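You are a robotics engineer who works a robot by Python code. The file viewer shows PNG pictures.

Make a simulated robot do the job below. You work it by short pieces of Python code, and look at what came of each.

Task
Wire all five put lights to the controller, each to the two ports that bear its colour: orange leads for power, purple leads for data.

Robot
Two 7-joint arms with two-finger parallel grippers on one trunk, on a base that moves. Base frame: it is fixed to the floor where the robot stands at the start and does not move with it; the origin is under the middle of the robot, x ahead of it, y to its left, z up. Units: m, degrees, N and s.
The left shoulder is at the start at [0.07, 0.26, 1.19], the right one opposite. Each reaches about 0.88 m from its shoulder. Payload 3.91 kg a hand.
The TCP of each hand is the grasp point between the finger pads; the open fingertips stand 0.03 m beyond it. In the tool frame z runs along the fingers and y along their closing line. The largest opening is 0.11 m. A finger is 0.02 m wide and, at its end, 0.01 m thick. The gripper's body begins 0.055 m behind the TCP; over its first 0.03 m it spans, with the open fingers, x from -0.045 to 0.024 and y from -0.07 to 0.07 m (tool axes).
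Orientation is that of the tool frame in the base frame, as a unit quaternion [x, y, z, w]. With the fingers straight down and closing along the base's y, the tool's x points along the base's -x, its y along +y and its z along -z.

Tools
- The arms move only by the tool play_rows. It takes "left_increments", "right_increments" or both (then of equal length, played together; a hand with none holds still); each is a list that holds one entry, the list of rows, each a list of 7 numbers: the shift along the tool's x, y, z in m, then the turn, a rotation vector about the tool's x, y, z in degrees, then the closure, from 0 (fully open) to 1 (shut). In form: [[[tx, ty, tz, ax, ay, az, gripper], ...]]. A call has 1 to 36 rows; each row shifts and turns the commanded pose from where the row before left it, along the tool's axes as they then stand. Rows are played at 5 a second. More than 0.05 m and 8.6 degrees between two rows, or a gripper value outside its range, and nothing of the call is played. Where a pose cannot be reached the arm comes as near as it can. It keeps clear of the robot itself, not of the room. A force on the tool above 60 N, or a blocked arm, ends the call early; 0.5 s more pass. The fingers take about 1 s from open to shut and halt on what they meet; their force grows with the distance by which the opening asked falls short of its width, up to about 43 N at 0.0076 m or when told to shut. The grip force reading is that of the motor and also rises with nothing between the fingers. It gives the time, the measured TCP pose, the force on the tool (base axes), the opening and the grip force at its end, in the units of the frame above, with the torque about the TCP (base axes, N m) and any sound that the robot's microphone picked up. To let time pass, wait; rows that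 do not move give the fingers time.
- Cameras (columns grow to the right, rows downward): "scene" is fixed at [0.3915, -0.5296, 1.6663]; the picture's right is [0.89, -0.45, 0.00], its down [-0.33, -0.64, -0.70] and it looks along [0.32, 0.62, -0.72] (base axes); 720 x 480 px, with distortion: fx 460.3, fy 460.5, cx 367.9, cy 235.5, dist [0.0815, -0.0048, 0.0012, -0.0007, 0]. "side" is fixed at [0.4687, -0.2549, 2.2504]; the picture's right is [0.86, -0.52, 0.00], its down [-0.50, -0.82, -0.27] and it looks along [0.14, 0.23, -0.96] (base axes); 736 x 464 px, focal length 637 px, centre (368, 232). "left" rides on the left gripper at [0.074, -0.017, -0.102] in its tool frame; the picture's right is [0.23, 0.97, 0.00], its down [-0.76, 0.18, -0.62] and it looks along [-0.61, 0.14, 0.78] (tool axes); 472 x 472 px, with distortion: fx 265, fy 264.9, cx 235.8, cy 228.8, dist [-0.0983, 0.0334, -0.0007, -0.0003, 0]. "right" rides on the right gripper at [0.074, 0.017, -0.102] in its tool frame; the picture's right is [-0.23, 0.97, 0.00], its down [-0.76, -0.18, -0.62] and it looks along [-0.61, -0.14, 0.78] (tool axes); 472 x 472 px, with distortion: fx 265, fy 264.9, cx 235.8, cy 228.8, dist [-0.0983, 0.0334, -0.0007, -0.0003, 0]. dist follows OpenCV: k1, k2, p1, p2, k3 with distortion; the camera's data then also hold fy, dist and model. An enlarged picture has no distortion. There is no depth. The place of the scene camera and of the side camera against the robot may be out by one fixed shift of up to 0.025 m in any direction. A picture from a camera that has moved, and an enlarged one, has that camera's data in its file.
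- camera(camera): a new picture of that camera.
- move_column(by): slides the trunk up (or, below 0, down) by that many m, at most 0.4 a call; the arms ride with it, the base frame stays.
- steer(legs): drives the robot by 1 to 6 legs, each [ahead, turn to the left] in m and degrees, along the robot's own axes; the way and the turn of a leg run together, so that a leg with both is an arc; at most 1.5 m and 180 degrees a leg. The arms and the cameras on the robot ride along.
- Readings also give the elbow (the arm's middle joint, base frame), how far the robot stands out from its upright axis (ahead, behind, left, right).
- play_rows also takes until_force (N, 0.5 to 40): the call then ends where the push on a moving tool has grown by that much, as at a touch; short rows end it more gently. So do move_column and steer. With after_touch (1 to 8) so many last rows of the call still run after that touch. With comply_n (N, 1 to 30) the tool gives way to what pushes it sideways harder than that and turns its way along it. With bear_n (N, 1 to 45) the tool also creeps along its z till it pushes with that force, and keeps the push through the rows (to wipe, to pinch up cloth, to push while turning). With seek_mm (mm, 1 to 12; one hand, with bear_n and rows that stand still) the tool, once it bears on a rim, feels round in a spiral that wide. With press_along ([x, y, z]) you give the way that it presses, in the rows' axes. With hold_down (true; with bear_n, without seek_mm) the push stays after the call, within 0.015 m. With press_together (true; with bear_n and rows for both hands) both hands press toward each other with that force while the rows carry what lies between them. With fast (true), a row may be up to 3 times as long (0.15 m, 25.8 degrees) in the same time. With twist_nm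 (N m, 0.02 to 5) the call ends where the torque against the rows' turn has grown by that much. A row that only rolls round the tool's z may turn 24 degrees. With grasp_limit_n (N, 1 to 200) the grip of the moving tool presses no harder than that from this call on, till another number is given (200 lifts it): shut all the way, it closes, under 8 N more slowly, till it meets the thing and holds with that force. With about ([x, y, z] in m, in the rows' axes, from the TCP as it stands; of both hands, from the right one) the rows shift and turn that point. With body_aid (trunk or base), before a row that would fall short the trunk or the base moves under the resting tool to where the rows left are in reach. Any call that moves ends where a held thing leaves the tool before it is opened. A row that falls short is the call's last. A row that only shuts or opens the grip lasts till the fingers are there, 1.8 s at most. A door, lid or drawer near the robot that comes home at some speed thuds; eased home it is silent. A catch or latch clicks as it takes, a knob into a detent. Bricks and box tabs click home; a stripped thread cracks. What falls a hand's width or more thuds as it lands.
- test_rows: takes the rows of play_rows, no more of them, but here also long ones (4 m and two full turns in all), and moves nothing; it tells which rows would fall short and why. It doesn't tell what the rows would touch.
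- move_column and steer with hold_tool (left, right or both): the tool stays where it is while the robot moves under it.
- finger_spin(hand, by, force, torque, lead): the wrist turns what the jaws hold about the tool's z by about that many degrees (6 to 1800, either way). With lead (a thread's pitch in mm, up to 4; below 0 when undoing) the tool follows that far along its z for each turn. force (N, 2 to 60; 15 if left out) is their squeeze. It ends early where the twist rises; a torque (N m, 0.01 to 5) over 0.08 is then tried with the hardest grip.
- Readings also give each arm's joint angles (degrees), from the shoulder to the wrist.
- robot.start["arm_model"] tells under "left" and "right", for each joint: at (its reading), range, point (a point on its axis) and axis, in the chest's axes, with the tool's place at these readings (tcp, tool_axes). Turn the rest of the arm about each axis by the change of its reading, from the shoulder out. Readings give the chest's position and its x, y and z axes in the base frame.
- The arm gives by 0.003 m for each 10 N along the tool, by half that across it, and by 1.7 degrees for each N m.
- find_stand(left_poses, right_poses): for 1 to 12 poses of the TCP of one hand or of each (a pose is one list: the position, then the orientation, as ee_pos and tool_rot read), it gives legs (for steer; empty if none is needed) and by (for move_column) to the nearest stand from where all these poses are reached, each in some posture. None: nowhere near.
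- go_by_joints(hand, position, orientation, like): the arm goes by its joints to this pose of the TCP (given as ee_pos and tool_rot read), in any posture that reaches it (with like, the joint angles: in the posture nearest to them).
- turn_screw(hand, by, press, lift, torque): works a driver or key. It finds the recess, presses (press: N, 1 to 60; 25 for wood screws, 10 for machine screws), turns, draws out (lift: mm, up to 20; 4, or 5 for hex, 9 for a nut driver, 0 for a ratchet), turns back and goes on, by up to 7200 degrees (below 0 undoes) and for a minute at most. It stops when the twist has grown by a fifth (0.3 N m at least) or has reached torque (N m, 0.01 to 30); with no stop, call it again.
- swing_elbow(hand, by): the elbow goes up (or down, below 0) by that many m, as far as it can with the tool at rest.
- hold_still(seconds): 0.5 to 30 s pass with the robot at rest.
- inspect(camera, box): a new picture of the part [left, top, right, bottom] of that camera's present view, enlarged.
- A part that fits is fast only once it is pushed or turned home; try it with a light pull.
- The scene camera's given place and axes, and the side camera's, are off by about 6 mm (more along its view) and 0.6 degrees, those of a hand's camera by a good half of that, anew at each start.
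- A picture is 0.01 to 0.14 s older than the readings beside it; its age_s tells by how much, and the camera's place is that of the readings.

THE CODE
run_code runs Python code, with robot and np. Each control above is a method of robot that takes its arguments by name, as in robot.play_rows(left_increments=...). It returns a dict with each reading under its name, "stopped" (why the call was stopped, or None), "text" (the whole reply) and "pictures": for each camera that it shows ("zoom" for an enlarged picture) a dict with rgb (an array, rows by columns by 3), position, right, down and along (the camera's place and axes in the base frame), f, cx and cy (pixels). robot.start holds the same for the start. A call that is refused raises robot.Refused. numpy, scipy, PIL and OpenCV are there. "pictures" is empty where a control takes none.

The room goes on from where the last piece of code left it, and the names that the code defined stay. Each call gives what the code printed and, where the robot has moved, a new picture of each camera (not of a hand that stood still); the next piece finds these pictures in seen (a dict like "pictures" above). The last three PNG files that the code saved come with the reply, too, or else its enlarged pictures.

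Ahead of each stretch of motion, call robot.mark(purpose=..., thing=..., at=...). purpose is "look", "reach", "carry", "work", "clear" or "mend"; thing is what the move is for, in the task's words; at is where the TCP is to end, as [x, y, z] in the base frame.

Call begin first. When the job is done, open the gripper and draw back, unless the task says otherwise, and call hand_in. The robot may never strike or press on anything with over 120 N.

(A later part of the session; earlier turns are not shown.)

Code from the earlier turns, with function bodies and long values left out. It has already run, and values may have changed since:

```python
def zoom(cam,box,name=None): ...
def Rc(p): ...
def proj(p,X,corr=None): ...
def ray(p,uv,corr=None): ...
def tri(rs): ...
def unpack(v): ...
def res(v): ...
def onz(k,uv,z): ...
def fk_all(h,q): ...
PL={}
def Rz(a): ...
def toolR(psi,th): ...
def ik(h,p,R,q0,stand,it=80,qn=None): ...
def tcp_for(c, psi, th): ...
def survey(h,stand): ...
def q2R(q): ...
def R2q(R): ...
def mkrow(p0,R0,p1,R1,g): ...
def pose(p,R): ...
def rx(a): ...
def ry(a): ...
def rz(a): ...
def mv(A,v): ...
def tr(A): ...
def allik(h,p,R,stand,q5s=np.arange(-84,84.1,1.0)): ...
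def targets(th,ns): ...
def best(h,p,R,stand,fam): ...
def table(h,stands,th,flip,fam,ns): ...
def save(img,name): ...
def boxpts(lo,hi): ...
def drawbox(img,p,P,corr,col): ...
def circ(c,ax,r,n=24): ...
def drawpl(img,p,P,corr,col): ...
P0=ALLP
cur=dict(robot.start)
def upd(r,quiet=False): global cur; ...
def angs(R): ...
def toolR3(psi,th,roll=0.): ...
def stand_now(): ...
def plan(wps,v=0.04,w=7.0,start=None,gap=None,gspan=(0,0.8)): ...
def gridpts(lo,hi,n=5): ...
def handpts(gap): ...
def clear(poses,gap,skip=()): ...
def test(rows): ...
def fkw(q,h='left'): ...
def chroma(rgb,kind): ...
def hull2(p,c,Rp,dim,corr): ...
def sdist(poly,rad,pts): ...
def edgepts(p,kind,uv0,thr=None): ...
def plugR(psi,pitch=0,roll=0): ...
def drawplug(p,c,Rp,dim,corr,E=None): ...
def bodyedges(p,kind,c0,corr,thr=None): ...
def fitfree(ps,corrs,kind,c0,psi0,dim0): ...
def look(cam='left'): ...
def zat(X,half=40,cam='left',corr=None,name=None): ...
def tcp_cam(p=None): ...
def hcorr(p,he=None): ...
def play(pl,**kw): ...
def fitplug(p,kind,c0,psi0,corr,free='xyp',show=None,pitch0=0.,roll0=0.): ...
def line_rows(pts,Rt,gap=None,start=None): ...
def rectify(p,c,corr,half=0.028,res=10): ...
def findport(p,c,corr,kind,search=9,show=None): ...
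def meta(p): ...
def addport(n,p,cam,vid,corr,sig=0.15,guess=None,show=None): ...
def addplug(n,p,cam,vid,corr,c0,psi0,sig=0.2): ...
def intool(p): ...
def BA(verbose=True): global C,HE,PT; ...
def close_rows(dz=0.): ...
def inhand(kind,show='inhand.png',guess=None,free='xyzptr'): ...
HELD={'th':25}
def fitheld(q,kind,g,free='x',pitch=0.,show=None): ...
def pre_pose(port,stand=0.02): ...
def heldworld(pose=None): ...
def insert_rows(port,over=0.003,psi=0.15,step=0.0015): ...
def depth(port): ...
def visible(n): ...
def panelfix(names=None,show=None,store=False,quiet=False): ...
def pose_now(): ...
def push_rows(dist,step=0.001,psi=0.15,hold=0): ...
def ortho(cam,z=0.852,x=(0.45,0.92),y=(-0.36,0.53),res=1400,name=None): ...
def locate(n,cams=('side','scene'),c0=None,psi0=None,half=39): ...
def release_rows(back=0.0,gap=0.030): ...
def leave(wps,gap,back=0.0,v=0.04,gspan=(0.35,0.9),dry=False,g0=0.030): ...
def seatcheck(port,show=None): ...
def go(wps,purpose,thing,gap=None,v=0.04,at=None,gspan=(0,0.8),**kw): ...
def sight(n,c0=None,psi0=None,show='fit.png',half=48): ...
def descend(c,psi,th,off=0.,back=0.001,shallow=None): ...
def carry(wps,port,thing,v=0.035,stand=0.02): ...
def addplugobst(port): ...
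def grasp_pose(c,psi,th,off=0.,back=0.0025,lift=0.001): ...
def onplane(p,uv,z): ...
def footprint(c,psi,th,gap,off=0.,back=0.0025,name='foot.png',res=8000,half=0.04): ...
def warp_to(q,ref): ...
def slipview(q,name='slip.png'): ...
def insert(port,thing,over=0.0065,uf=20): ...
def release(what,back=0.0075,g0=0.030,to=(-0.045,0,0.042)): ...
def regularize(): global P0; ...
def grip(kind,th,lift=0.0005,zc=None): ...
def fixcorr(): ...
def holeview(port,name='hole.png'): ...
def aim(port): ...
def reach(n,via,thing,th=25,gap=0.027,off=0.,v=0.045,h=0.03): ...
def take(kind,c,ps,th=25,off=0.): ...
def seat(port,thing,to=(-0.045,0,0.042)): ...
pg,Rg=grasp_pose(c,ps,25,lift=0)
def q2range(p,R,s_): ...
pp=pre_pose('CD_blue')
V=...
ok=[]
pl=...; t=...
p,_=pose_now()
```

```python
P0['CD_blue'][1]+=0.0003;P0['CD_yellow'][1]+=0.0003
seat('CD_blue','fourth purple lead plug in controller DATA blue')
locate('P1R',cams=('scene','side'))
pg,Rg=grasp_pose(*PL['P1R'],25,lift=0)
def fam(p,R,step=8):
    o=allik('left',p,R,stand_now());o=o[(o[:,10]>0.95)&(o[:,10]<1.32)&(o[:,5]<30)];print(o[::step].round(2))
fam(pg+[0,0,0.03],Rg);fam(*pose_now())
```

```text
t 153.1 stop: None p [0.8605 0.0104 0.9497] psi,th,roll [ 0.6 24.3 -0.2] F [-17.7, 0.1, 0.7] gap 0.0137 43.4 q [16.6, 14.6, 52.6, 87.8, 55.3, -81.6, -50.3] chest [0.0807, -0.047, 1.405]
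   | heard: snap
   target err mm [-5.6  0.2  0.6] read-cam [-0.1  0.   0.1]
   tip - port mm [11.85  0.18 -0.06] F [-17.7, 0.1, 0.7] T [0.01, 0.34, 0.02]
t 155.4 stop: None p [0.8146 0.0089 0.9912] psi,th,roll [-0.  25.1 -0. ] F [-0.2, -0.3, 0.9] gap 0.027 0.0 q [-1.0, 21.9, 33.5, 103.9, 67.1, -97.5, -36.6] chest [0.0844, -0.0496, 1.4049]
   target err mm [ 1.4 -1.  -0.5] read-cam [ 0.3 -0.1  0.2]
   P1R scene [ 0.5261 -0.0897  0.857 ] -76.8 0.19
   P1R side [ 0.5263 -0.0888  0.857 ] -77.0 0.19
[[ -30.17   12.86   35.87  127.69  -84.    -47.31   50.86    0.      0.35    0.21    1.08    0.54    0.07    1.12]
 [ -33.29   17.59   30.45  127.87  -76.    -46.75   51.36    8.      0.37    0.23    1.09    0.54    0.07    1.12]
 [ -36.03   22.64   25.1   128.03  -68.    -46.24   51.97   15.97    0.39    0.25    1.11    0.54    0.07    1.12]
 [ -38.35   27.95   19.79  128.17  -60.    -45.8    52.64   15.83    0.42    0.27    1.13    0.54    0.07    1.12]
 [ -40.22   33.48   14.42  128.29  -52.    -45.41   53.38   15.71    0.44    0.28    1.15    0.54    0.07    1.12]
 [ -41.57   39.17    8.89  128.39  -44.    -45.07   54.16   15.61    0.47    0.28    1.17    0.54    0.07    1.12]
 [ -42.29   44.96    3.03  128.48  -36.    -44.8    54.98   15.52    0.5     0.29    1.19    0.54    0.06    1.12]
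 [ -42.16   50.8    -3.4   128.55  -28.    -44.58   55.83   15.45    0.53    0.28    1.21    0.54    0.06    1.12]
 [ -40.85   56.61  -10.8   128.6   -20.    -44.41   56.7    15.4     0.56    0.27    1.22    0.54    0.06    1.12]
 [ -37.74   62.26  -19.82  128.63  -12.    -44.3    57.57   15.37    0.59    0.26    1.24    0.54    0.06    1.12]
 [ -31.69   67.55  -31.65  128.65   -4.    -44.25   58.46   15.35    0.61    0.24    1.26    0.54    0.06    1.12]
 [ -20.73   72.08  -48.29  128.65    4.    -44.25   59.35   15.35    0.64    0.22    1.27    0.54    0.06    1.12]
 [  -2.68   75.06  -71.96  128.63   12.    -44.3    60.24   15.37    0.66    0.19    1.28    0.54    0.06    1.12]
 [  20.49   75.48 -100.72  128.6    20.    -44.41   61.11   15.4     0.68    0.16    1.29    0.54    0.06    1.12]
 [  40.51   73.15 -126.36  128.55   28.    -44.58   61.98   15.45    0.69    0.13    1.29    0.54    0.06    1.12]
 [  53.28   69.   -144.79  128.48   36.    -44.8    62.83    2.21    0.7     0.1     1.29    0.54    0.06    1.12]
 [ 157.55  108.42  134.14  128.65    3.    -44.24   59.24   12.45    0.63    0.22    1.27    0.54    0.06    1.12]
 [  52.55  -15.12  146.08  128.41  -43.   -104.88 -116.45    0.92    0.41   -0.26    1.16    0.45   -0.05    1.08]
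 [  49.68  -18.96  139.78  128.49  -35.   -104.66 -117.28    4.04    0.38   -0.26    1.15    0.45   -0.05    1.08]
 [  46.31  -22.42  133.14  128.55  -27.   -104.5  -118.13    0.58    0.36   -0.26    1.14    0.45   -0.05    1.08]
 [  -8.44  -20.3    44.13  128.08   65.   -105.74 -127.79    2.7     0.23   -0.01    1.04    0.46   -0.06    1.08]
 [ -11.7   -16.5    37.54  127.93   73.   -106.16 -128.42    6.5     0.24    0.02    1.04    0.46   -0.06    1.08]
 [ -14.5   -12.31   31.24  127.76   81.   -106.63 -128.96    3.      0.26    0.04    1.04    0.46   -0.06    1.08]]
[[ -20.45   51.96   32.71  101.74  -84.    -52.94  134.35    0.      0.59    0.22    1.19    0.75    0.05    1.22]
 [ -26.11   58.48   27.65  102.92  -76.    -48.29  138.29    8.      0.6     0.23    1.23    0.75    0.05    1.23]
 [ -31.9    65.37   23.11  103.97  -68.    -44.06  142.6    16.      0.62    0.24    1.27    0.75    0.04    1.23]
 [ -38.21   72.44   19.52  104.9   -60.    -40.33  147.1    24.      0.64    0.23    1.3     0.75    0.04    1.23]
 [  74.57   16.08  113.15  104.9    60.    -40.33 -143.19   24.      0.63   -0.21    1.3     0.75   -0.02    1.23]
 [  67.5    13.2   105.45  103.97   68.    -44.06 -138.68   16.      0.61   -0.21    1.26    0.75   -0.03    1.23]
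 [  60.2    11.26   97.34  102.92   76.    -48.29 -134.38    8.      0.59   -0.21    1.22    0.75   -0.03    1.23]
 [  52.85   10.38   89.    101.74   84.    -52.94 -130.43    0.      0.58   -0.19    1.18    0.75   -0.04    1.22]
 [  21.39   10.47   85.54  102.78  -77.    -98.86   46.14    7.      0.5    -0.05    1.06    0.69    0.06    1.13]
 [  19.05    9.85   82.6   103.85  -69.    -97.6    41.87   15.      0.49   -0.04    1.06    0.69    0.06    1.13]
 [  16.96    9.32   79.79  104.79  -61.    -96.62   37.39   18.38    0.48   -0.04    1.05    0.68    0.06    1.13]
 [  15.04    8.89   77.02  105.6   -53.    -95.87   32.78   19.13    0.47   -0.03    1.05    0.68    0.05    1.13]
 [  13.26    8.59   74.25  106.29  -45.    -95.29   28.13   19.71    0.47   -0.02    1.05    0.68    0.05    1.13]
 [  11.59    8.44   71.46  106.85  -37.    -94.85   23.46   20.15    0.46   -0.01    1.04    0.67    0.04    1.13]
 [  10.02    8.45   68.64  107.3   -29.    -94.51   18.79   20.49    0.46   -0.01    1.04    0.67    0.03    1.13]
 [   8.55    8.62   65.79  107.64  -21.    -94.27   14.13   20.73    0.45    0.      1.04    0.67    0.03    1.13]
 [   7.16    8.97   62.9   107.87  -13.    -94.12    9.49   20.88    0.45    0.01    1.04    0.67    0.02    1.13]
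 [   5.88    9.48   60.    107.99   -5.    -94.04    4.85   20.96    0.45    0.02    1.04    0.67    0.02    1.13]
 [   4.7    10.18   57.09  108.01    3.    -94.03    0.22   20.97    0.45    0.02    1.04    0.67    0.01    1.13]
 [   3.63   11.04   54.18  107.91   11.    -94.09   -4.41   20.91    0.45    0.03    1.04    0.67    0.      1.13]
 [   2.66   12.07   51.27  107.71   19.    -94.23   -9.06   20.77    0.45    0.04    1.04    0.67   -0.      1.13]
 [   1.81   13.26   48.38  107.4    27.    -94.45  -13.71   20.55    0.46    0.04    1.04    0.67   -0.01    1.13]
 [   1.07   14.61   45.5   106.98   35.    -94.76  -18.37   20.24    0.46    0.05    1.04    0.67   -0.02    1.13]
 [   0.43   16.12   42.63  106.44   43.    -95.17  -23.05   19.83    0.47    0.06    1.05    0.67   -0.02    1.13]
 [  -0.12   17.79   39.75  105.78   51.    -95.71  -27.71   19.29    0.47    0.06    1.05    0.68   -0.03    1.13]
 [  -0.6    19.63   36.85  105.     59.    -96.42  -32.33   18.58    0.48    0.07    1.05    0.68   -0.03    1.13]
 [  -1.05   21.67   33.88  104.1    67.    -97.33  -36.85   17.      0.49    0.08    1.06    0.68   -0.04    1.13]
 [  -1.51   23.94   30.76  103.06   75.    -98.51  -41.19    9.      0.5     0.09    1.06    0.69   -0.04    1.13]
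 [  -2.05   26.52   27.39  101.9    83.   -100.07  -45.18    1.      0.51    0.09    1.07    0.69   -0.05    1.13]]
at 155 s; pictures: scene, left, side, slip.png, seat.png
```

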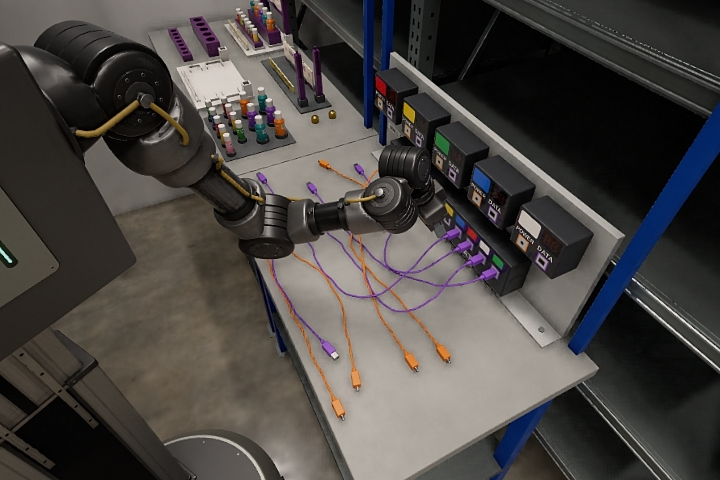

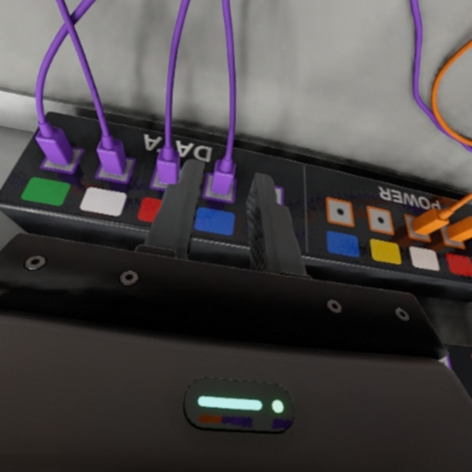

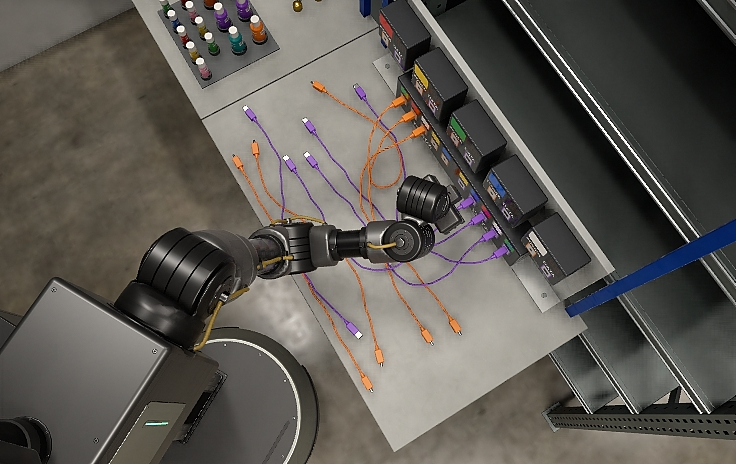

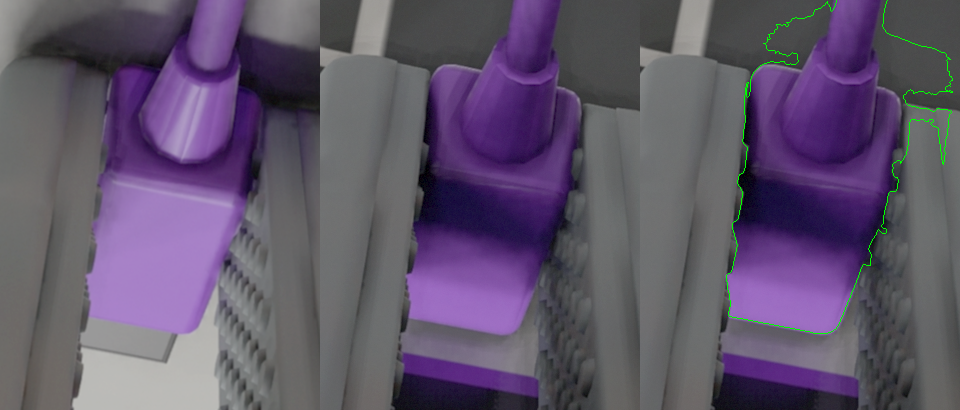

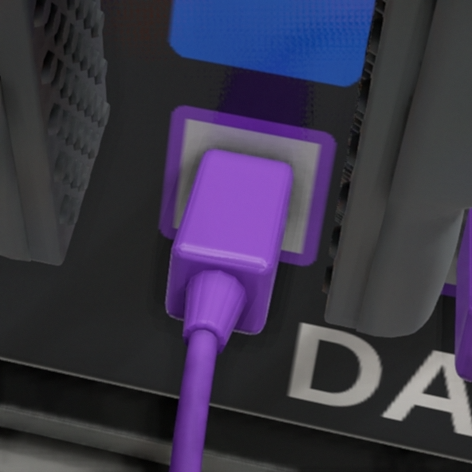

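```python
def jpath(q1,n=16):
    q0=np.array(cur['left_joint angles']);out=[]
    for t in np.linspace(0,1,n):
        p,R,pts=fkw(q0+(np.array(q1)-q0)*t);out.append((p,R))
    return out
def simik(poses,q0,stand=None):
    """follow the poses with the nearest solution; returns the joint path"""
    q=np.array(q0,float);out=[];stand=stand_now() if stand is None else stand
    for p,R in poses:
        o=allik('left',p,R,stand)
        if not len(o): out.append(np.r_[q,-1,999]);continue
        d=np.linalg.norm((o[:,:7]-q)*[1.5,1.5,1,1,1,1,1],axis=1);i=d.argmin();out.append(np.r_[o[i,:8],d[i]]);q=o[i,:7]
    return np.array(out)
pre=pg+[0,0,0.09];o=allik('left',pre,Rg,stand_now());o=o[(o[:,5]<0)&(o[:,5]>-70)&(o[:,2]>-40)&(o[:,2]<60)];b=o[np.argmin(np.abs(o[:,4]+62))];print(b.round(1))
J=jpath(b[:7]);print(clear(J,0.03))
for p,R in J[::2]: print(p.round(3),R[:,2].round(2))
HELD['c']=np.array([0.0145,0,-0.0246]);pp=pre_pose('CD_yellow')
for W in ([(pg[0],pg[1],0.93,-72,25),(0.62,-0.03,0.96,-45,25),(0.74,0.03,0.97,-8,25)],[(pg[0],pg[1],0.92,-77,25),(0.65,-0.05,0.94,-70,25),(0.76,0.03,0.96,-20,25)]):
    pl=plan(W+[(pp[0]-0.035,pp[1],pp[2]+0.004,0,25),(*pp,0,25)],v=0.035,start=(pg,Rg));print(simik(pl[1],[-33,26,18,124,-60,-46,52]).round(0))
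```

```text
[-40.4  45.2  15.3 139.7 -62.  -45.9  77.4   4.3   0.5   0.3   1.2   0.6   0.    1.2]
[('fing-lights', 0.0056), ('fing-ctrl', 0.0383), ('fing-CD_blue', 0.0392), ('fing-CD_red', 0.0399)]
[0.815 0.008 0.991] [ 0.42 -0.   -0.91]
[0.838 0.015 1.026] [ 0.56  0.11 -0.82]
[ 0.849 -0.005  1.057] [ 0.7  0.1 -0.7]
[ 0.841 -0.045  1.076] [ 0.79 -0.01 -0.61]
[ 0.806 -0.091  1.074] [ 0.8  -0.19 -0.57]
[ 0.744 -0.126  1.052] [ 0.69 -0.38 -0.61]
[ 0.661 -0.134  1.018] [ 0.49 -0.49 -0.72]
[ 0.568 -0.104  0.984] [ 0.23 -0.48 -0.85]
[[-38.  25.  21. 126. -58. -47.  49.  18.   9.]
 [-39.  28.  23. 131. -63. -48.  64.  13.  17.]
 [-39.  31.  26. 132. -66. -49.  74.  12.  12.]
 [-39.  33.  29. 132. -67. -49.  82.  12.   9.]
 [-39.  35.  31. 130. -68. -49.  89.  14.   8.]
 [-39.  37.  33. 129. -69. -50.  96.  15.   8.]
 [-39.  39.  34. 127. -70. -50. 103.  14.   8.]
 [-38.  40.  36. 124. -72. -51. 109.  12.   8.]
 [-37.  41.  37. 121. -74. -52. 115.  10.   8.]
 [-35.  43.  38. 117. -75. -52. 121.   9.   7.]
 [-34.  45.  38. 111. -74. -53. 123.  10.   7.]
 [-32.  46.  38. 103. -70. -52. 120.  14.  10.]
 [-30.  48.  36.  97. -66. -50. 116.  18.   9.]
 [-28.  48.  36.  95. -65. -50. 114.  19.   5.]]
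[[-38.  25.  21. 125. -59. -45.  48.  19.   9.]
 [-37.  30.  24. 127. -65. -43.  58.  17.  14.]
 [-36.  33.  28. 125. -68. -40.  61.  16.   8.]
 [-35.  35.  31. 122. -69. -38.  63.  15.   6.]
 [-35.  37.  34. 119. -69. -37.  67.  15.   6.]
 [-35.  37.  36. 117. -69. -37.  71.  15.   5.]
 [-35.  38.  38. 116. -69. -39.  76.  15.   5.]
 [-35.  38.  39. 115. -69. -40.  80.  15.   6.]
 [-35.  38.  40. 113. -69. -42.  86.  15.   6.]
 [-34.  39.  41. 112. -70. -44.  91.  14.   6.]
 [-33.  39.  42. 110. -71. -47.  96.  13.   6.]
 [-32.  40.  43. 108. -72. -49. 102.  12.   7.]
 [-30.  40.  43. 106. -73. -52. 107.  11.   7.]
 [-28.  41.  42. 102. -73. -54. 111.  11.   7.]
 [-26.  44.  40.  97. -70. -54. 111.  14.   8.]
 [-25.  45.  39.  94. -68. -53. 110.  16.   4.]]
at 155 s; pictures: none, as the robot has not moved
```

```python
ps=PL['P1R'][1]
for W in ([(0.70,-0.02,1.0,-30,25)],[(0.72,-0.05,0.97,-70,25)],[(0.68,0.05,0.98,-10,35),(0.58,0.0,0.96,-50,30)],[(0.75,0.05,0.98,-60,30),(0.6,0.0,0.96,-80,30)]):
    pl=plan(W+[(pg[0],pg[1],0.94,ps,25),(*pg,ps,25)],v=0.045);print(test(pl[0]))
```

```text
every row is in reach
every row is in reach
every row is in reach
left hand would fall short: row 10, 11, 12, 15 (row 10: joint 6 at its end (1 is at the shoulder); short by 0.02 m and 6.0 degrees; another posture of the arm reaches the last pose; with body_aid the robot looks for a place from which the rows are in reach)
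at 155 s; pictures: scene, side
```

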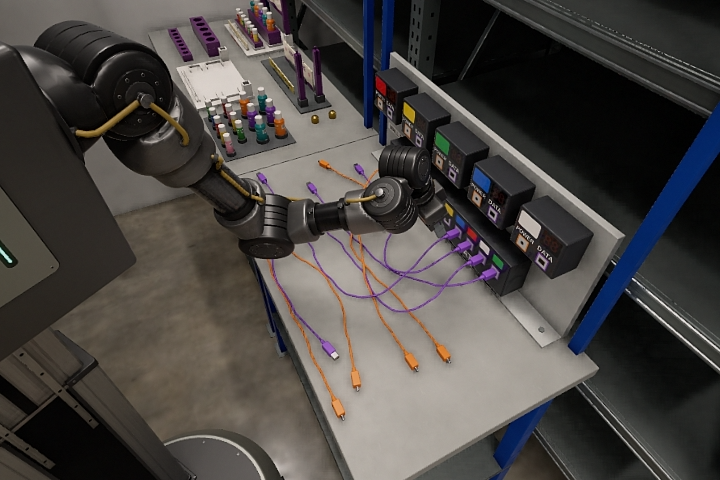

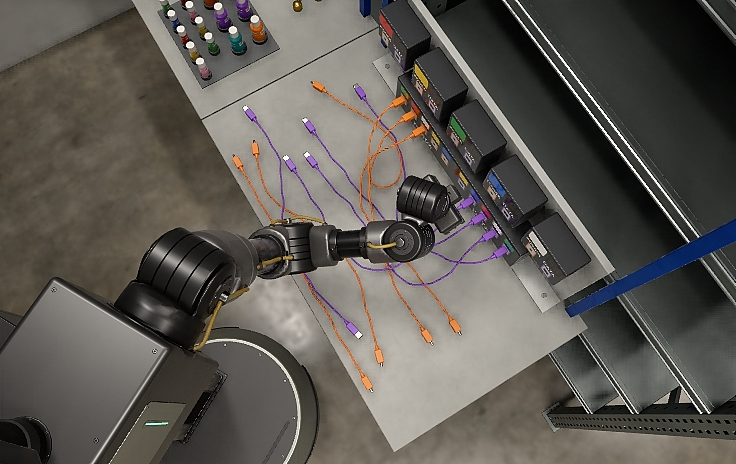

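```python
def fulltest(n,via,cvia,port,th=25,off=0.):
    pg,Rg=grasp_pose(*PL[n],th,off=off,lift=0);ps=PL[n][1];f=lambda W:[tuple(w)+((th,) if len(w)==4 else ()) for w in W]
    a=plan(f(via)+[(pg[0],pg[1],pg[2]+0.06,ps,th),(*pg,ps,th)],v=0.05,w=10);keep=dict(HELD);t=np.radians(th)
    HELD.update(kind=n[0],th=th,c=np.array([0.03*np.sin(t)+0.002,0,-(0.03*np.cos(t)+0.01*np.sin(t)-0.007)]));pp=pre_pose(port);HELD.update(keep)
    b=plan([(pg[0],pg[1],pg[2]+0.05,ps,th)]+f(cvia)+[(pp[0]-0.035,pp[1],pp[2]+0.004,0,th),(pp[0]+0.037,pp[1],pp[2],0,th)],v=0.05,w=10,start=(pg,Rg))
    rows=a[0]+b[0]
    if len(rows)>36: print('too long',len(rows));rows=rows[:36]
    print(len(a[0]),len(b[0]),test(rows));Q=simik(a[1]+b[1],cur['left_joint angles']);print('   my ik: at grasp',Q[len(a[0])-1].round(0),'end',Q[-1].round(0),'max step',Q[:,8].max().round(0))
for via in ([(0.70,-0.02,1.0,-30)],[(0.68,0.05,0.98,-10,35),(0.58,0.0,0.96,-50,30)],[(0.68,0.02,0.97,-20)]):
    fulltest('P1R',via,[(0.63,-0.04,0.96,-45),(0.74,0.03,0.975,-8)],'CD_yellow')
```

```text
10 12 every row is in reach
   my ik: at grasp [  -8.  -17.   42.  121.   84. -105. -145.    0.   15.] end [ 18.  15.  62.  88.  51. -81. -57.  33.   7.] max step 24.0
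11 12 every row is in reach
   my ik: at grasp [  -8.  -17.   42.  121.   84. -105. -145.    0.   13.] end [ 18.  15.  62.  88.  51. -81. -57.  33.   7.] max step 31.0
10 12 every row is in reach
   my ik: at grasp [  -8.  -17.   42.  121.   84. -105. -145.    0.   15.] end [ 18.  15.  62.  88.  51. -81. -57.  33.   7.] max step 23.0
at 155 s; pictures: scene, side
```

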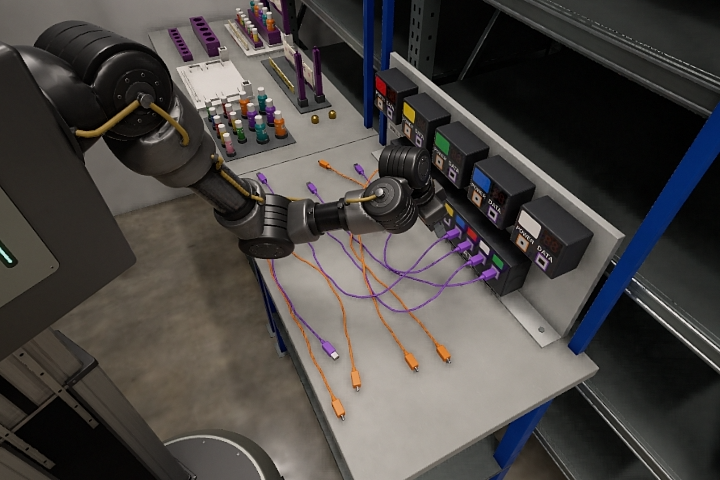

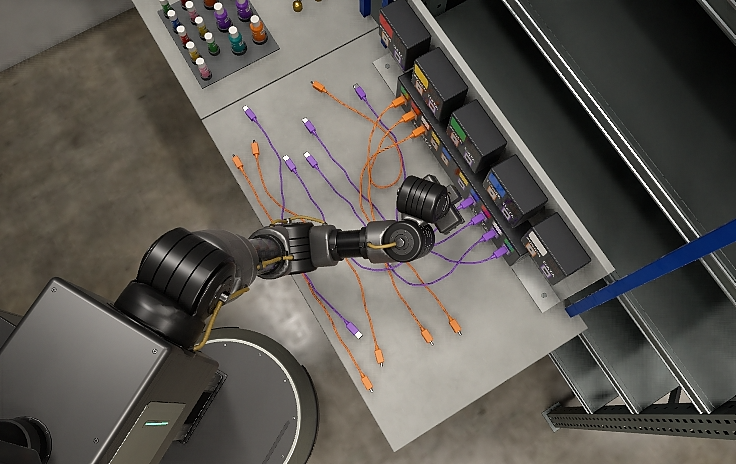

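```python
for d in ([0,0,-0.015],[0,0,-0.04],[-0.02,0,-0.01],[0,-0.03,-0.01],[-0.04,-0.08,0]):
    pl=plan([(0.70,-0.02,1.0,-30,25),(pg[0],pg[1],0.94,ps,25),(*(pg+[0,0,0.03]),ps,25)],v=0.045);b=line_rows([pg+[0,0,0.03]+(np.array(d)-[0,0,0.03])*f for f in np.linspace(0,1,12)[1:]],Rg,start=pl[1][-1]);print(d,test(pl[0]+b[0]))
```

```text
[0, 0, -0.015] every row is in reach
[0, 0, -0.04] left hand would fall short: row 24 (row 24: the arm would meet the robot's body; short by 0.006 m and 0.0 degrees; another posture of the arm reaches the last pose; with body_aid the robot looks for a place from which the rows are in reach)
[-0.02, 0, -0.01] every row is in reach
[0, -0.03, -0.01] every row is in reach
[-0.04, -0.08, 0] left hand would fall short: row 17, 18, 19, 20, 21, 22, 23, 24 (row 17: the arm would meet the robot's body; short by 0.006 m and 0.0 degrees; another posture of the arm reaches the last pose; with body_aid the robot looks for a place from which the rows are in reach)
at 155 s; pictures: scene, side
```

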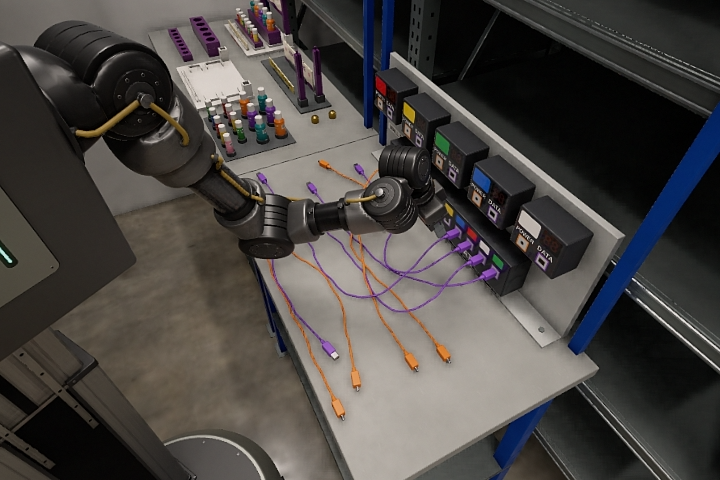

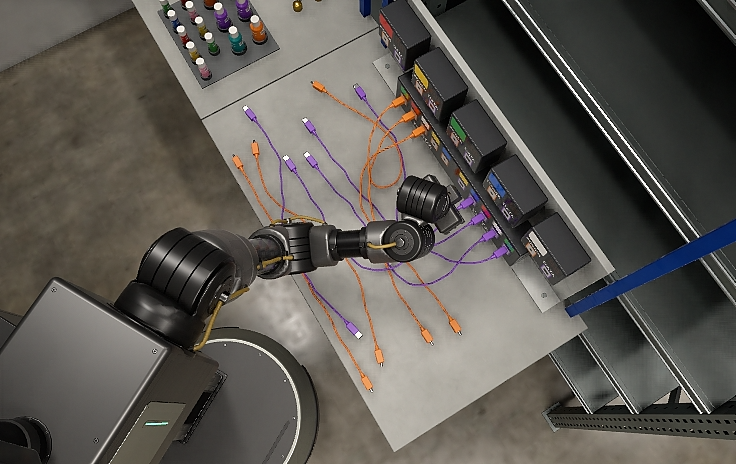

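```python
c,ps=reach('P1R',[(0.70,-0.02,1.0,-30)],'fifth purple lead, right plug')
pg,Rg=grasp_pose(c,ps,25,lift=0);p,_=pose_now();print(test(line_rows([p+(pg-[0,0,0.012]-p)*f for f in np.linspace(0,1,12)[1:]],Rg)[0]))
```

```text
clear [('fing-table', 0.0298), ('fing-CD_blue', 0.0463)]
t 158.5 stop: None p [ 0.5219 -0.0735  0.9128] psi,th,roll [-77.5  24.7  -0.2] F [-0.2, -0.9, -0.3] gap 0.027 0.1 q [-15.6, -10.8, 28.8, 128.3, 81.5, -106.6, -126.4] chest [0.0842, -0.0499, 1.4051]
   target err mm [-1.   0.4  1.4] read-cam [ 0.1 -0.4 -0.2]
   sight P1R [ 0.525  -0.0878  0.857 ] -78.3 0.1 | free z [ 0.5242 -0.0854  0.8591] -77.6 0.05
left hand would fall short: row 1, 2, 3, 4, 5, 6, 7, 8, 9, 10, 11 (row 1: the arm would meet the robot's body; short by 0.004 m and 0.0 degrees; another posture of the arm reaches the last pose; with body_aid the robot looks for a place from which the rows are in reach)
at 159 s; pictures: scene, left, side, foot.png
```

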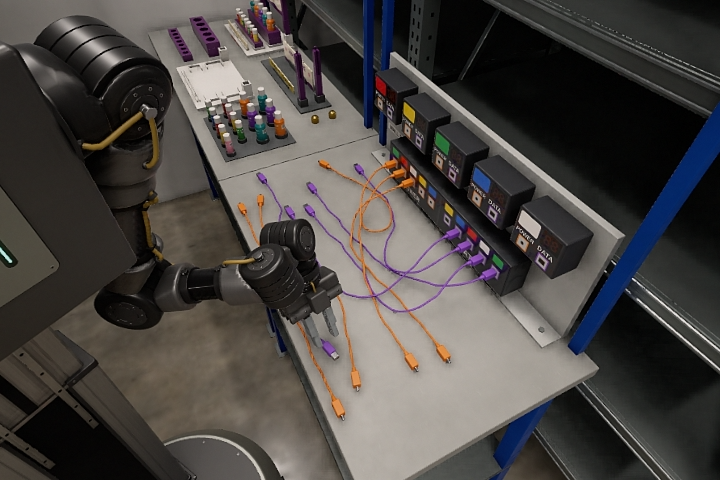

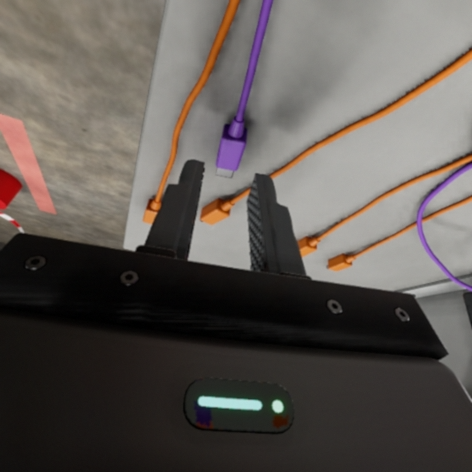

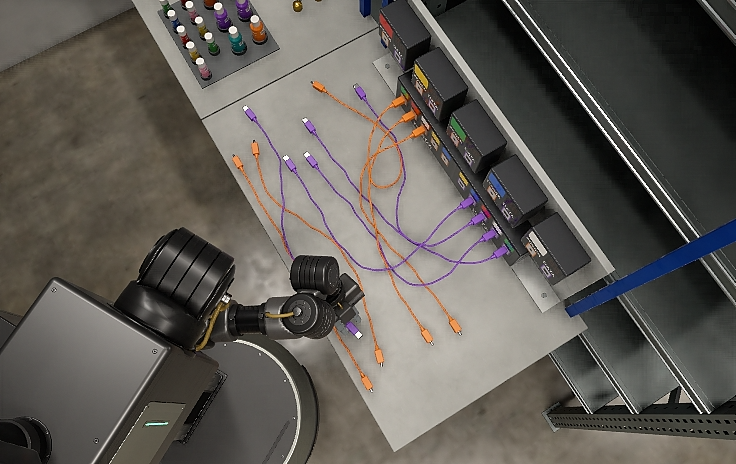

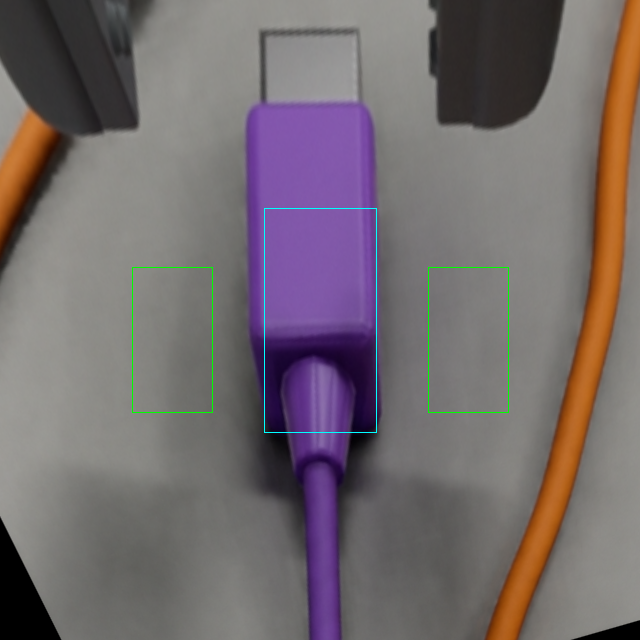

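```python
print(pg-pose_now()[0])
robot.mark(purpose='reach',thing='fifth purple lead, right plug',at=[float(x) for x in pg])
r=robot.move_column(by=-0.036,until_force=4);look();upd(r);dz=pose_now()[0][2]-pg[2];print(dz);assert abs(dz)<0.002
grip('P',25,lift=0.0);assert 0.012<cur['left_finger_gap']<0.015
robot.mark(purpose='carry',thing='fifth purple lead plug to controller DATA yellow',at=[float(x) for x in pre_pose('CD_yellow')])
r=robot.move_column(by=0.046);look();upd(r)
p,_=pose_now();pp=pre_pose('CD_yellow')
for W in ([(p[0]+0.02,p[1],0.96,-68),(0.63,-0.04,0.98,-40),(0.74,0.03,0.98,-8)],[(p[0]+0.02,p[1],0.96,-60),(0.63,-0.02,0.98,-25),(0.74,0.04,0.98,-3)]):
    pl=plan([w+(25,) for w in W]+[(pp[0]-0.035,pp[1],pp[2]+0.004,0,25),(*pp,0,25)],v=0.035);print(test(pl[0]))
```

```text
[-0.0001  0.0006 -0.0314]
t 161.3 stop: the force on the tool changed by as much as was asked; the commanded pose is now the measured one p [ 0.5217 -0.0726  0.8808] psi,th,roll [-77.6  24.7  -0.2] F [0.5, -0.6, 1.2] gap 0.027 0.0 q [-15.7, -10.7, 28.6, 128.5, 81.3, -106.6, -125.9] chest [0.0837, -0.0477, 1.3732]
-0.000630630715559577
t 162.2 stop: None p [ 0.5219 -0.0726  0.8808] psi,th,roll [-77.6  24.7  -0.2] F [-0.7, 1.0, 0.4] gap 0.0135 43.4 q [-15.7, -10.6, 28.6, 128.4, 81.3, -106.7, -125.9] chest [0.0834, -0.0478, 1.3732]
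   in hand [ 0.0169  0.     -0.0246] [0.01 0.6 ] gap 0.0135
t 163.5 stop: None p [ 0.522  -0.0746  0.9272] psi,th,roll [-77.5  24.7  -0.2] F [0.2, -0.2, -1.2] gap 0.0135 42.6 q [-15.4, -11.0, 29.0, 128.1, 81.4, -106.5, -126.6] chest [0.0835, -0.0492, 1.4196]
every row is in reach
every row is in reach
at 163 s; pictures: scene, right, left, side, inhand.png
```

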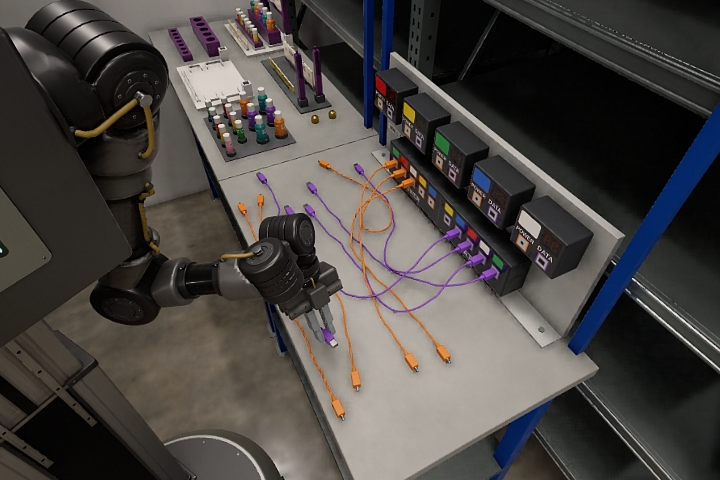

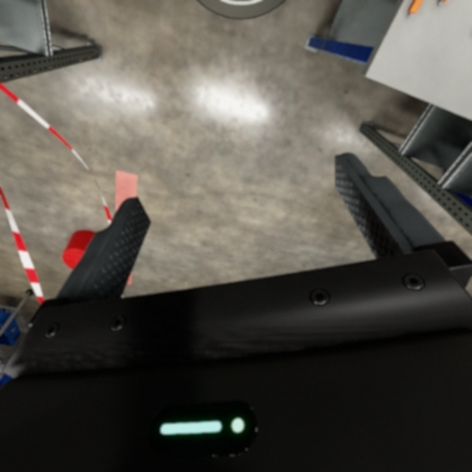

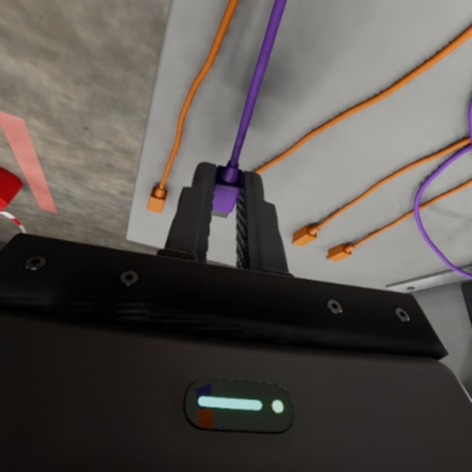

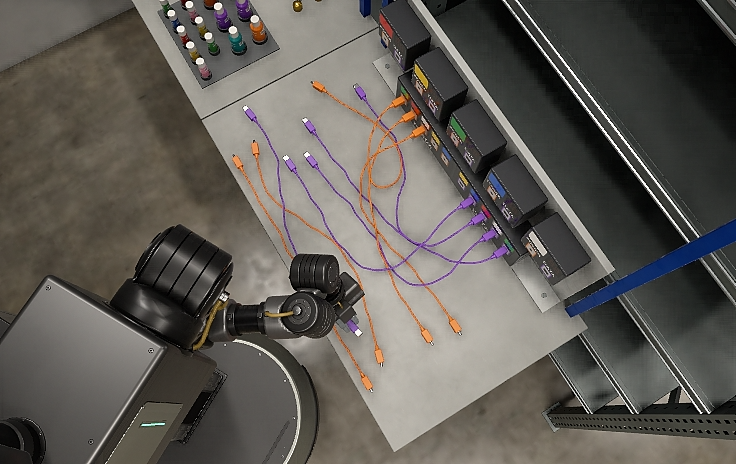

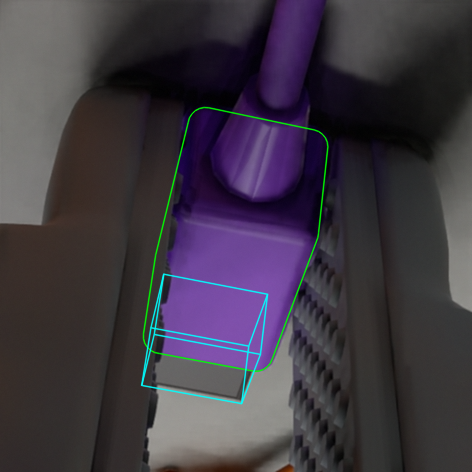

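```python
p,_=pose_now();pp=pre_pose('CD_yellow')
for W in ([(p[0]+0.02,p[1],0.98,-62),(0.64,0.0,1.04,-28),(0.75,0.05,1.03,-3)],[(p[0]+0.03,p[1],0.96,-62),(0.66,0.0,1.02,-28),(0.75,0.05,1.01,-3)],[(p[0]+0.02,p[1],0.96,-60),(0.63,-0.02,0.98,-25),(0.74,0.04,0.98,-3)]):
    try: carry(W,'CD_yellow','fifth purple lead plug to controller DATA yellow');break
    except RuntimeError as e: print(e)
```

```text
rows 15 [('fing-CD_blue', 0.0187), ('fing-ctrl', 0.0394), ('box-lights', 0.0467)]
("left hand would fall short: row 7, 9 (row 7: the arm would meet the robot's body; short by 0.005 m and 1.0 degrees; another posture of the arm reaches the last pose; with body_aid the robot looks for a place from which the rows are in reach)", [('fing-CD_blue', 0.0187), ('fing-ctrl', 0.0394), ('box-lights', 0.0467), ('fing-CD_red', 0.0596)])
   rows 15 [('fing-CD_blue', 0.0187), ('fing-ctrl', 0.0394), ('box-lights', 0.0467)]
t 167.0 stop: None p [0.8258 0.0542 0.9492] psi,th,roll [ 0.1 25.1 -0.3] F [-0.2, 0.7, -0.5] gap 0.0135 42.7 q [14.6, 9.4, 63.4, 94.8, 51.7, -81.4, -57.5] chest [0.083, -0.0468, 1.4204]
   target err mm [-0.6  1.2 -0. ] read-cam [ 0.1 -0.2  0.3]
   fix ['CD_blue', 'CD_red', 'CP_blue', 'CD_white', 'CP_yellow', 'CP_white'] dTCP mm [-0.5   0.54  0.16] rot [0.04 0.03 0.08] res [-0.1 -0.5 -0.9 -0.1  1.2  0.5  0.5  0.2 -0.4  0.2 -0.  -0.4]
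   tip - port mm [-21.16   1.95  -0.19] F [-0.2, 0.7, -0.5] T [0.0, 0.04, 0.02]
at 167 s; pictures: scene, left, side, slip.png
```

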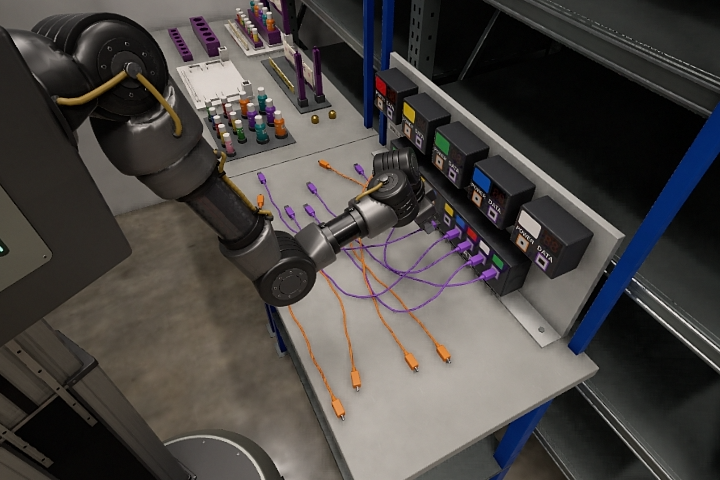

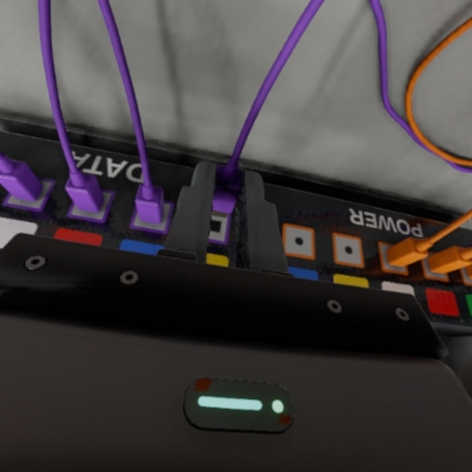

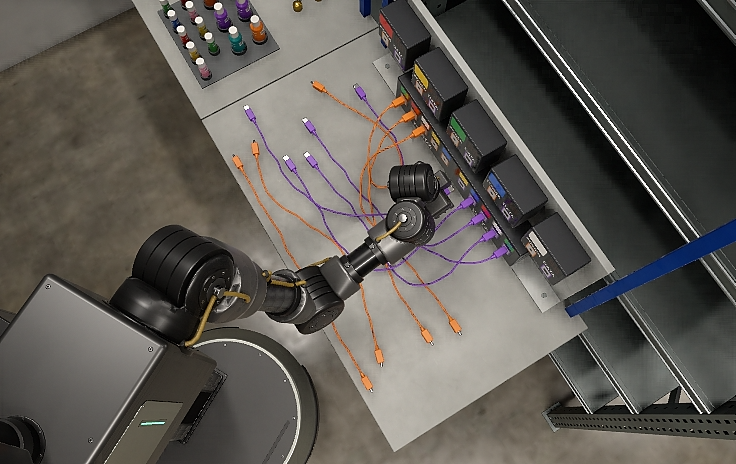

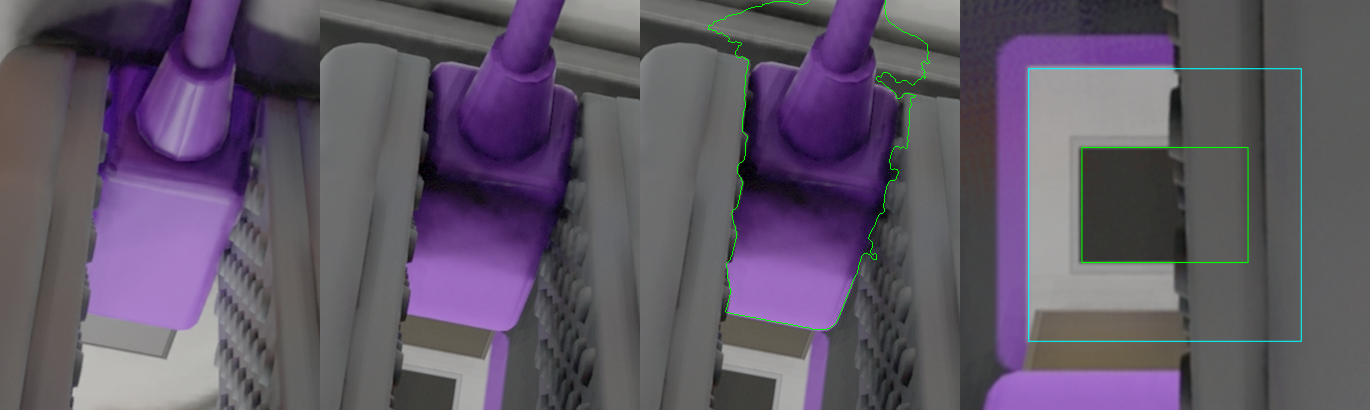

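```python
seat('CD_yellow','fifth purple lead plug in controller DATA yellow')
ortho('side',name='o_side.png');ortho('scene',name='o_scene.png');
```

```text
t 170.3 stop: None p [0.8592 0.0531 0.9499] psi,th,roll [ 0.3 24.3  0.2] F [-14.2, 1.2, -1.9] gap 0.0135 43.1 q [18.6, 13.6, 64.3, 86.5, 48.9, -78.5, -56.3] chest [0.0805, -0.0486, 1.419]
   | heard: snap
   target err mm [-5.2 -0.1  0.9] read-cam [-1.   0.7  0. ]
   tip - port mm [12.1   0.31 -0.16] F [-14.2, 1.2, -1.9] T [0.0, 0.33, 0.05]
t 172.7 stop: None p [0.814  0.0516 0.9912] psi,th,roll [ 0.2 24.9  0.3] F [0.9, -0.7, 0.2] gap 0.0268 0.2 q [2.2, 16.4, 47.0, 102.3, 61.9, -93.6, -46.8] chest [0.0841, -0.0486, 1.4197]
   target err mm [ 2.2 -1.4 -0.3] read-cam [ 0.1 -0.8  0.3]
at 173 s; pictures: scene, left, side, seat.png, o_side.png, o_scene.png
```

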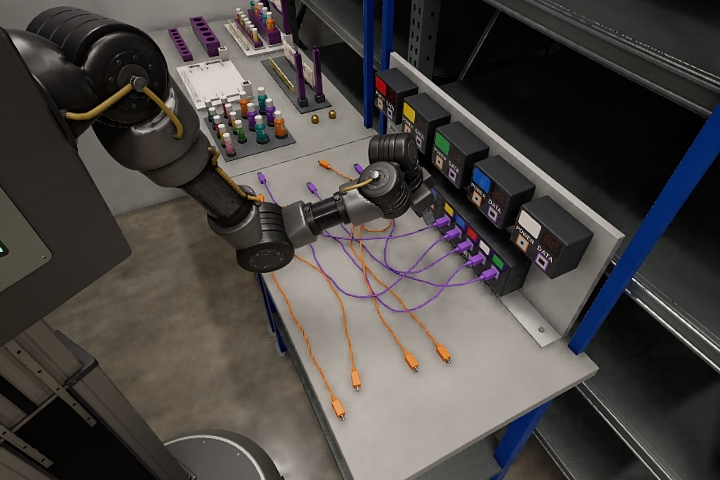

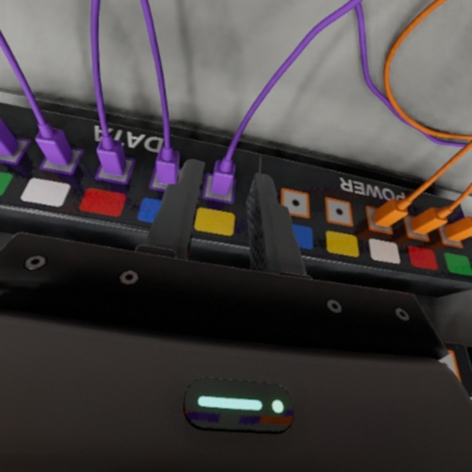

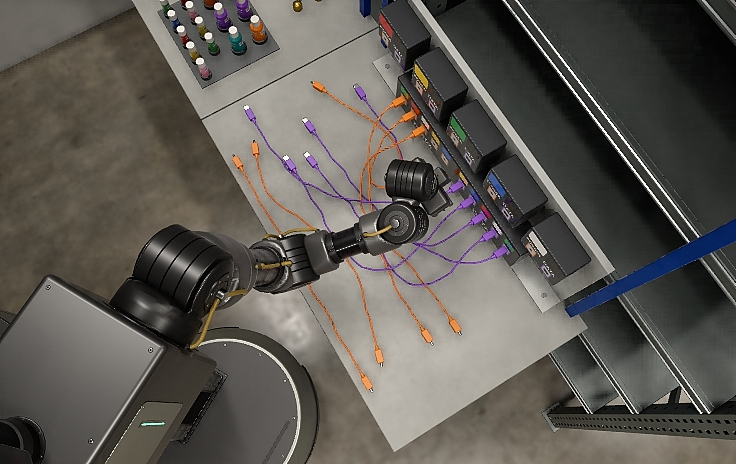

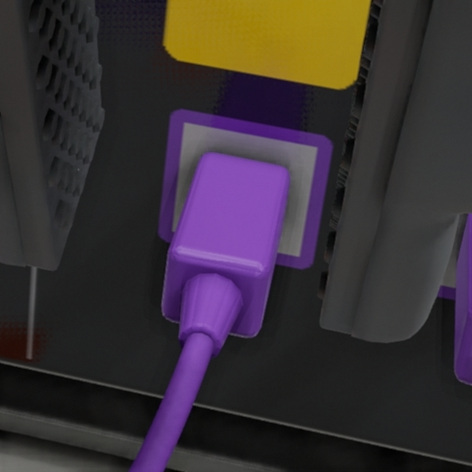

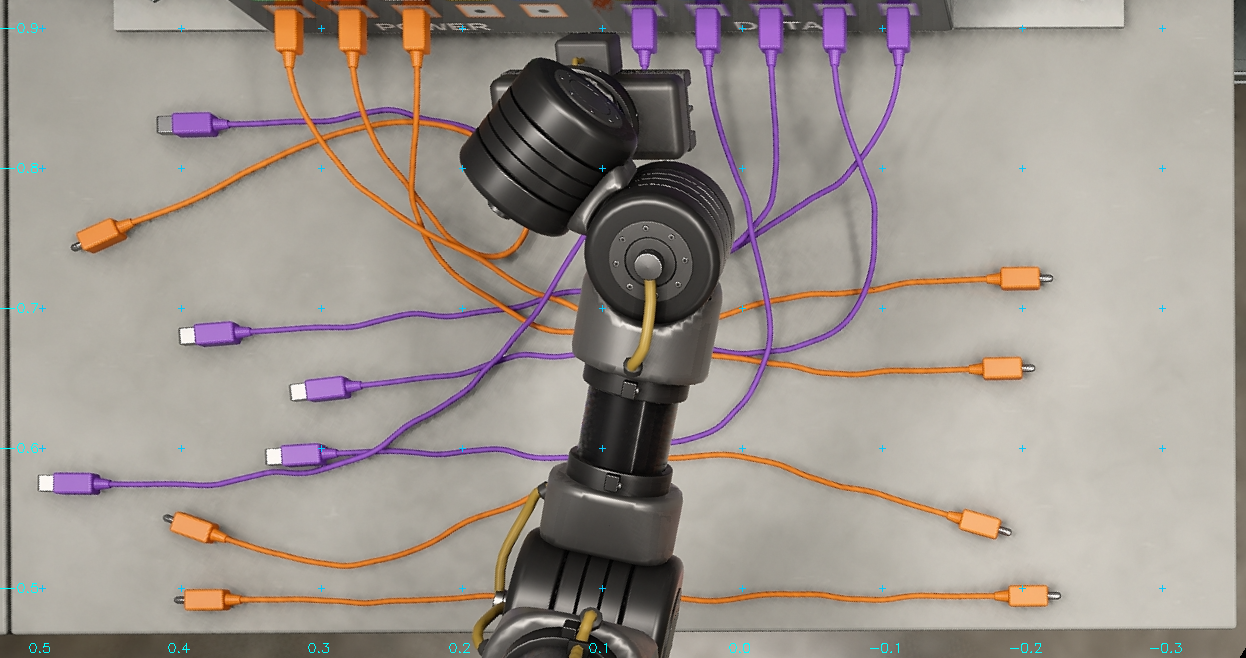

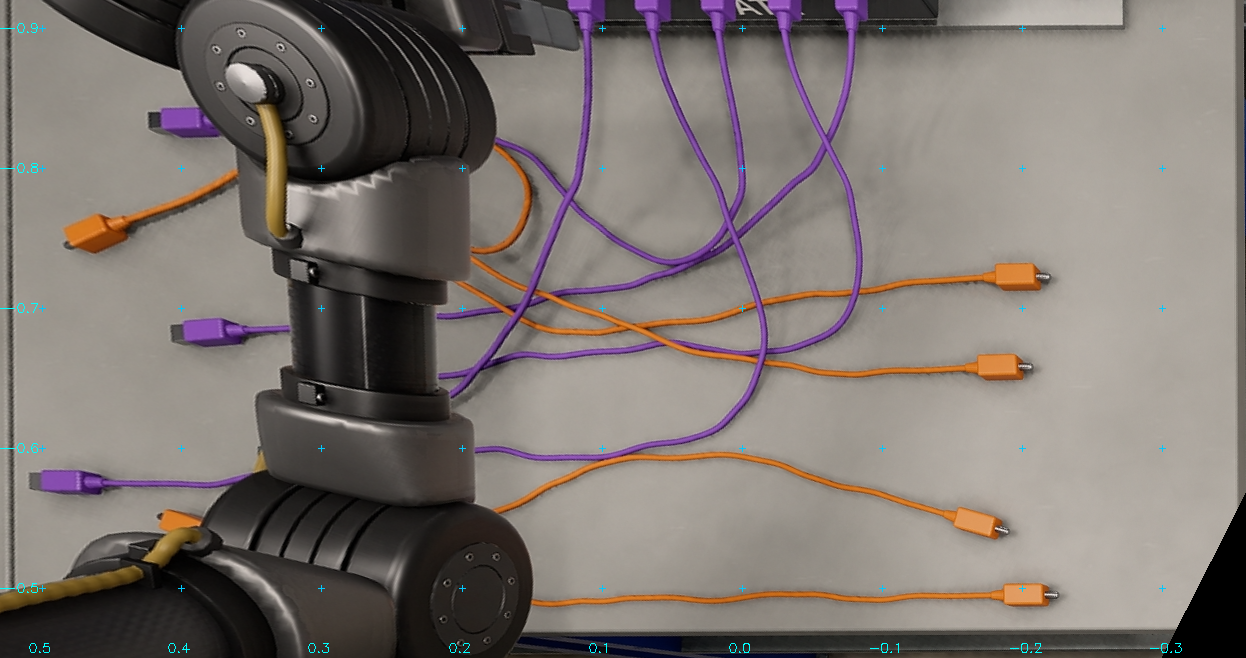

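```python
def setPL(n,out): 
    g=[o for o in out if o[2]<0.6 and np.linalg.norm(o[0][:2]-PL[n][0][:2])<0.03]
    if g: PL[n]=(np.mean([o[0] for o in g],0),float(np.mean([o[1][0] for o in g])))
setPL('O2L',locate('O2L',cams=('side',)));setPL('O1L',locate('O1L',cams=('side',)))
for n,port in (('O2L','CP_yellow'),('O1L','CP_blue')):
    for via in ([(0.72,0.22,1.0,25)],[(0.68,0.3,0.97,40)]):
        fulltest(n,via,[(0.62,0.33,0.97,45),(0.73,0.2,0.985,10)],port)
```

```text
O2L side [0.543  0.3893 0.857 ] 68.7 0.28
   O1L side [0.4917 0.38   0.857 ] 92.5 0.39
11 11 every row is in reach
   my ik: at grasp [ 10.   7. 125.  99.  37. -69. -37.  22.  10.] end [ 18.  19.  84.  83.  27. -80. -55.  35.   6.] max step 35.0
11 11 every row is in reach
   my ik: at grasp [ 11.   7. 126.  99.  38. -69. -39.  21.  11.] end [ 18.  19.  84.  83.  28. -80. -56.  35.   6.] max step 30.0
12 14 every row is in reach
   my ik: at grasp [ -9.  -6.  96. 100.  56. -76.   1.  17.  15.] end [ 17.  16.  77.  85.  31. -80. -51.  35.   6.] max step 37.0
13 14 every row is in reach
   my ik: at grasp [ -8.  -5.  97. 100.  57. -76.  -1.  18.  14.] end [ 17.  16.  77.  85.  31. -80. -51.  35.   6.] max step 35.0
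at 173 s; pictures: scene, side, 527_zoom.png, 529_zoom.png
```

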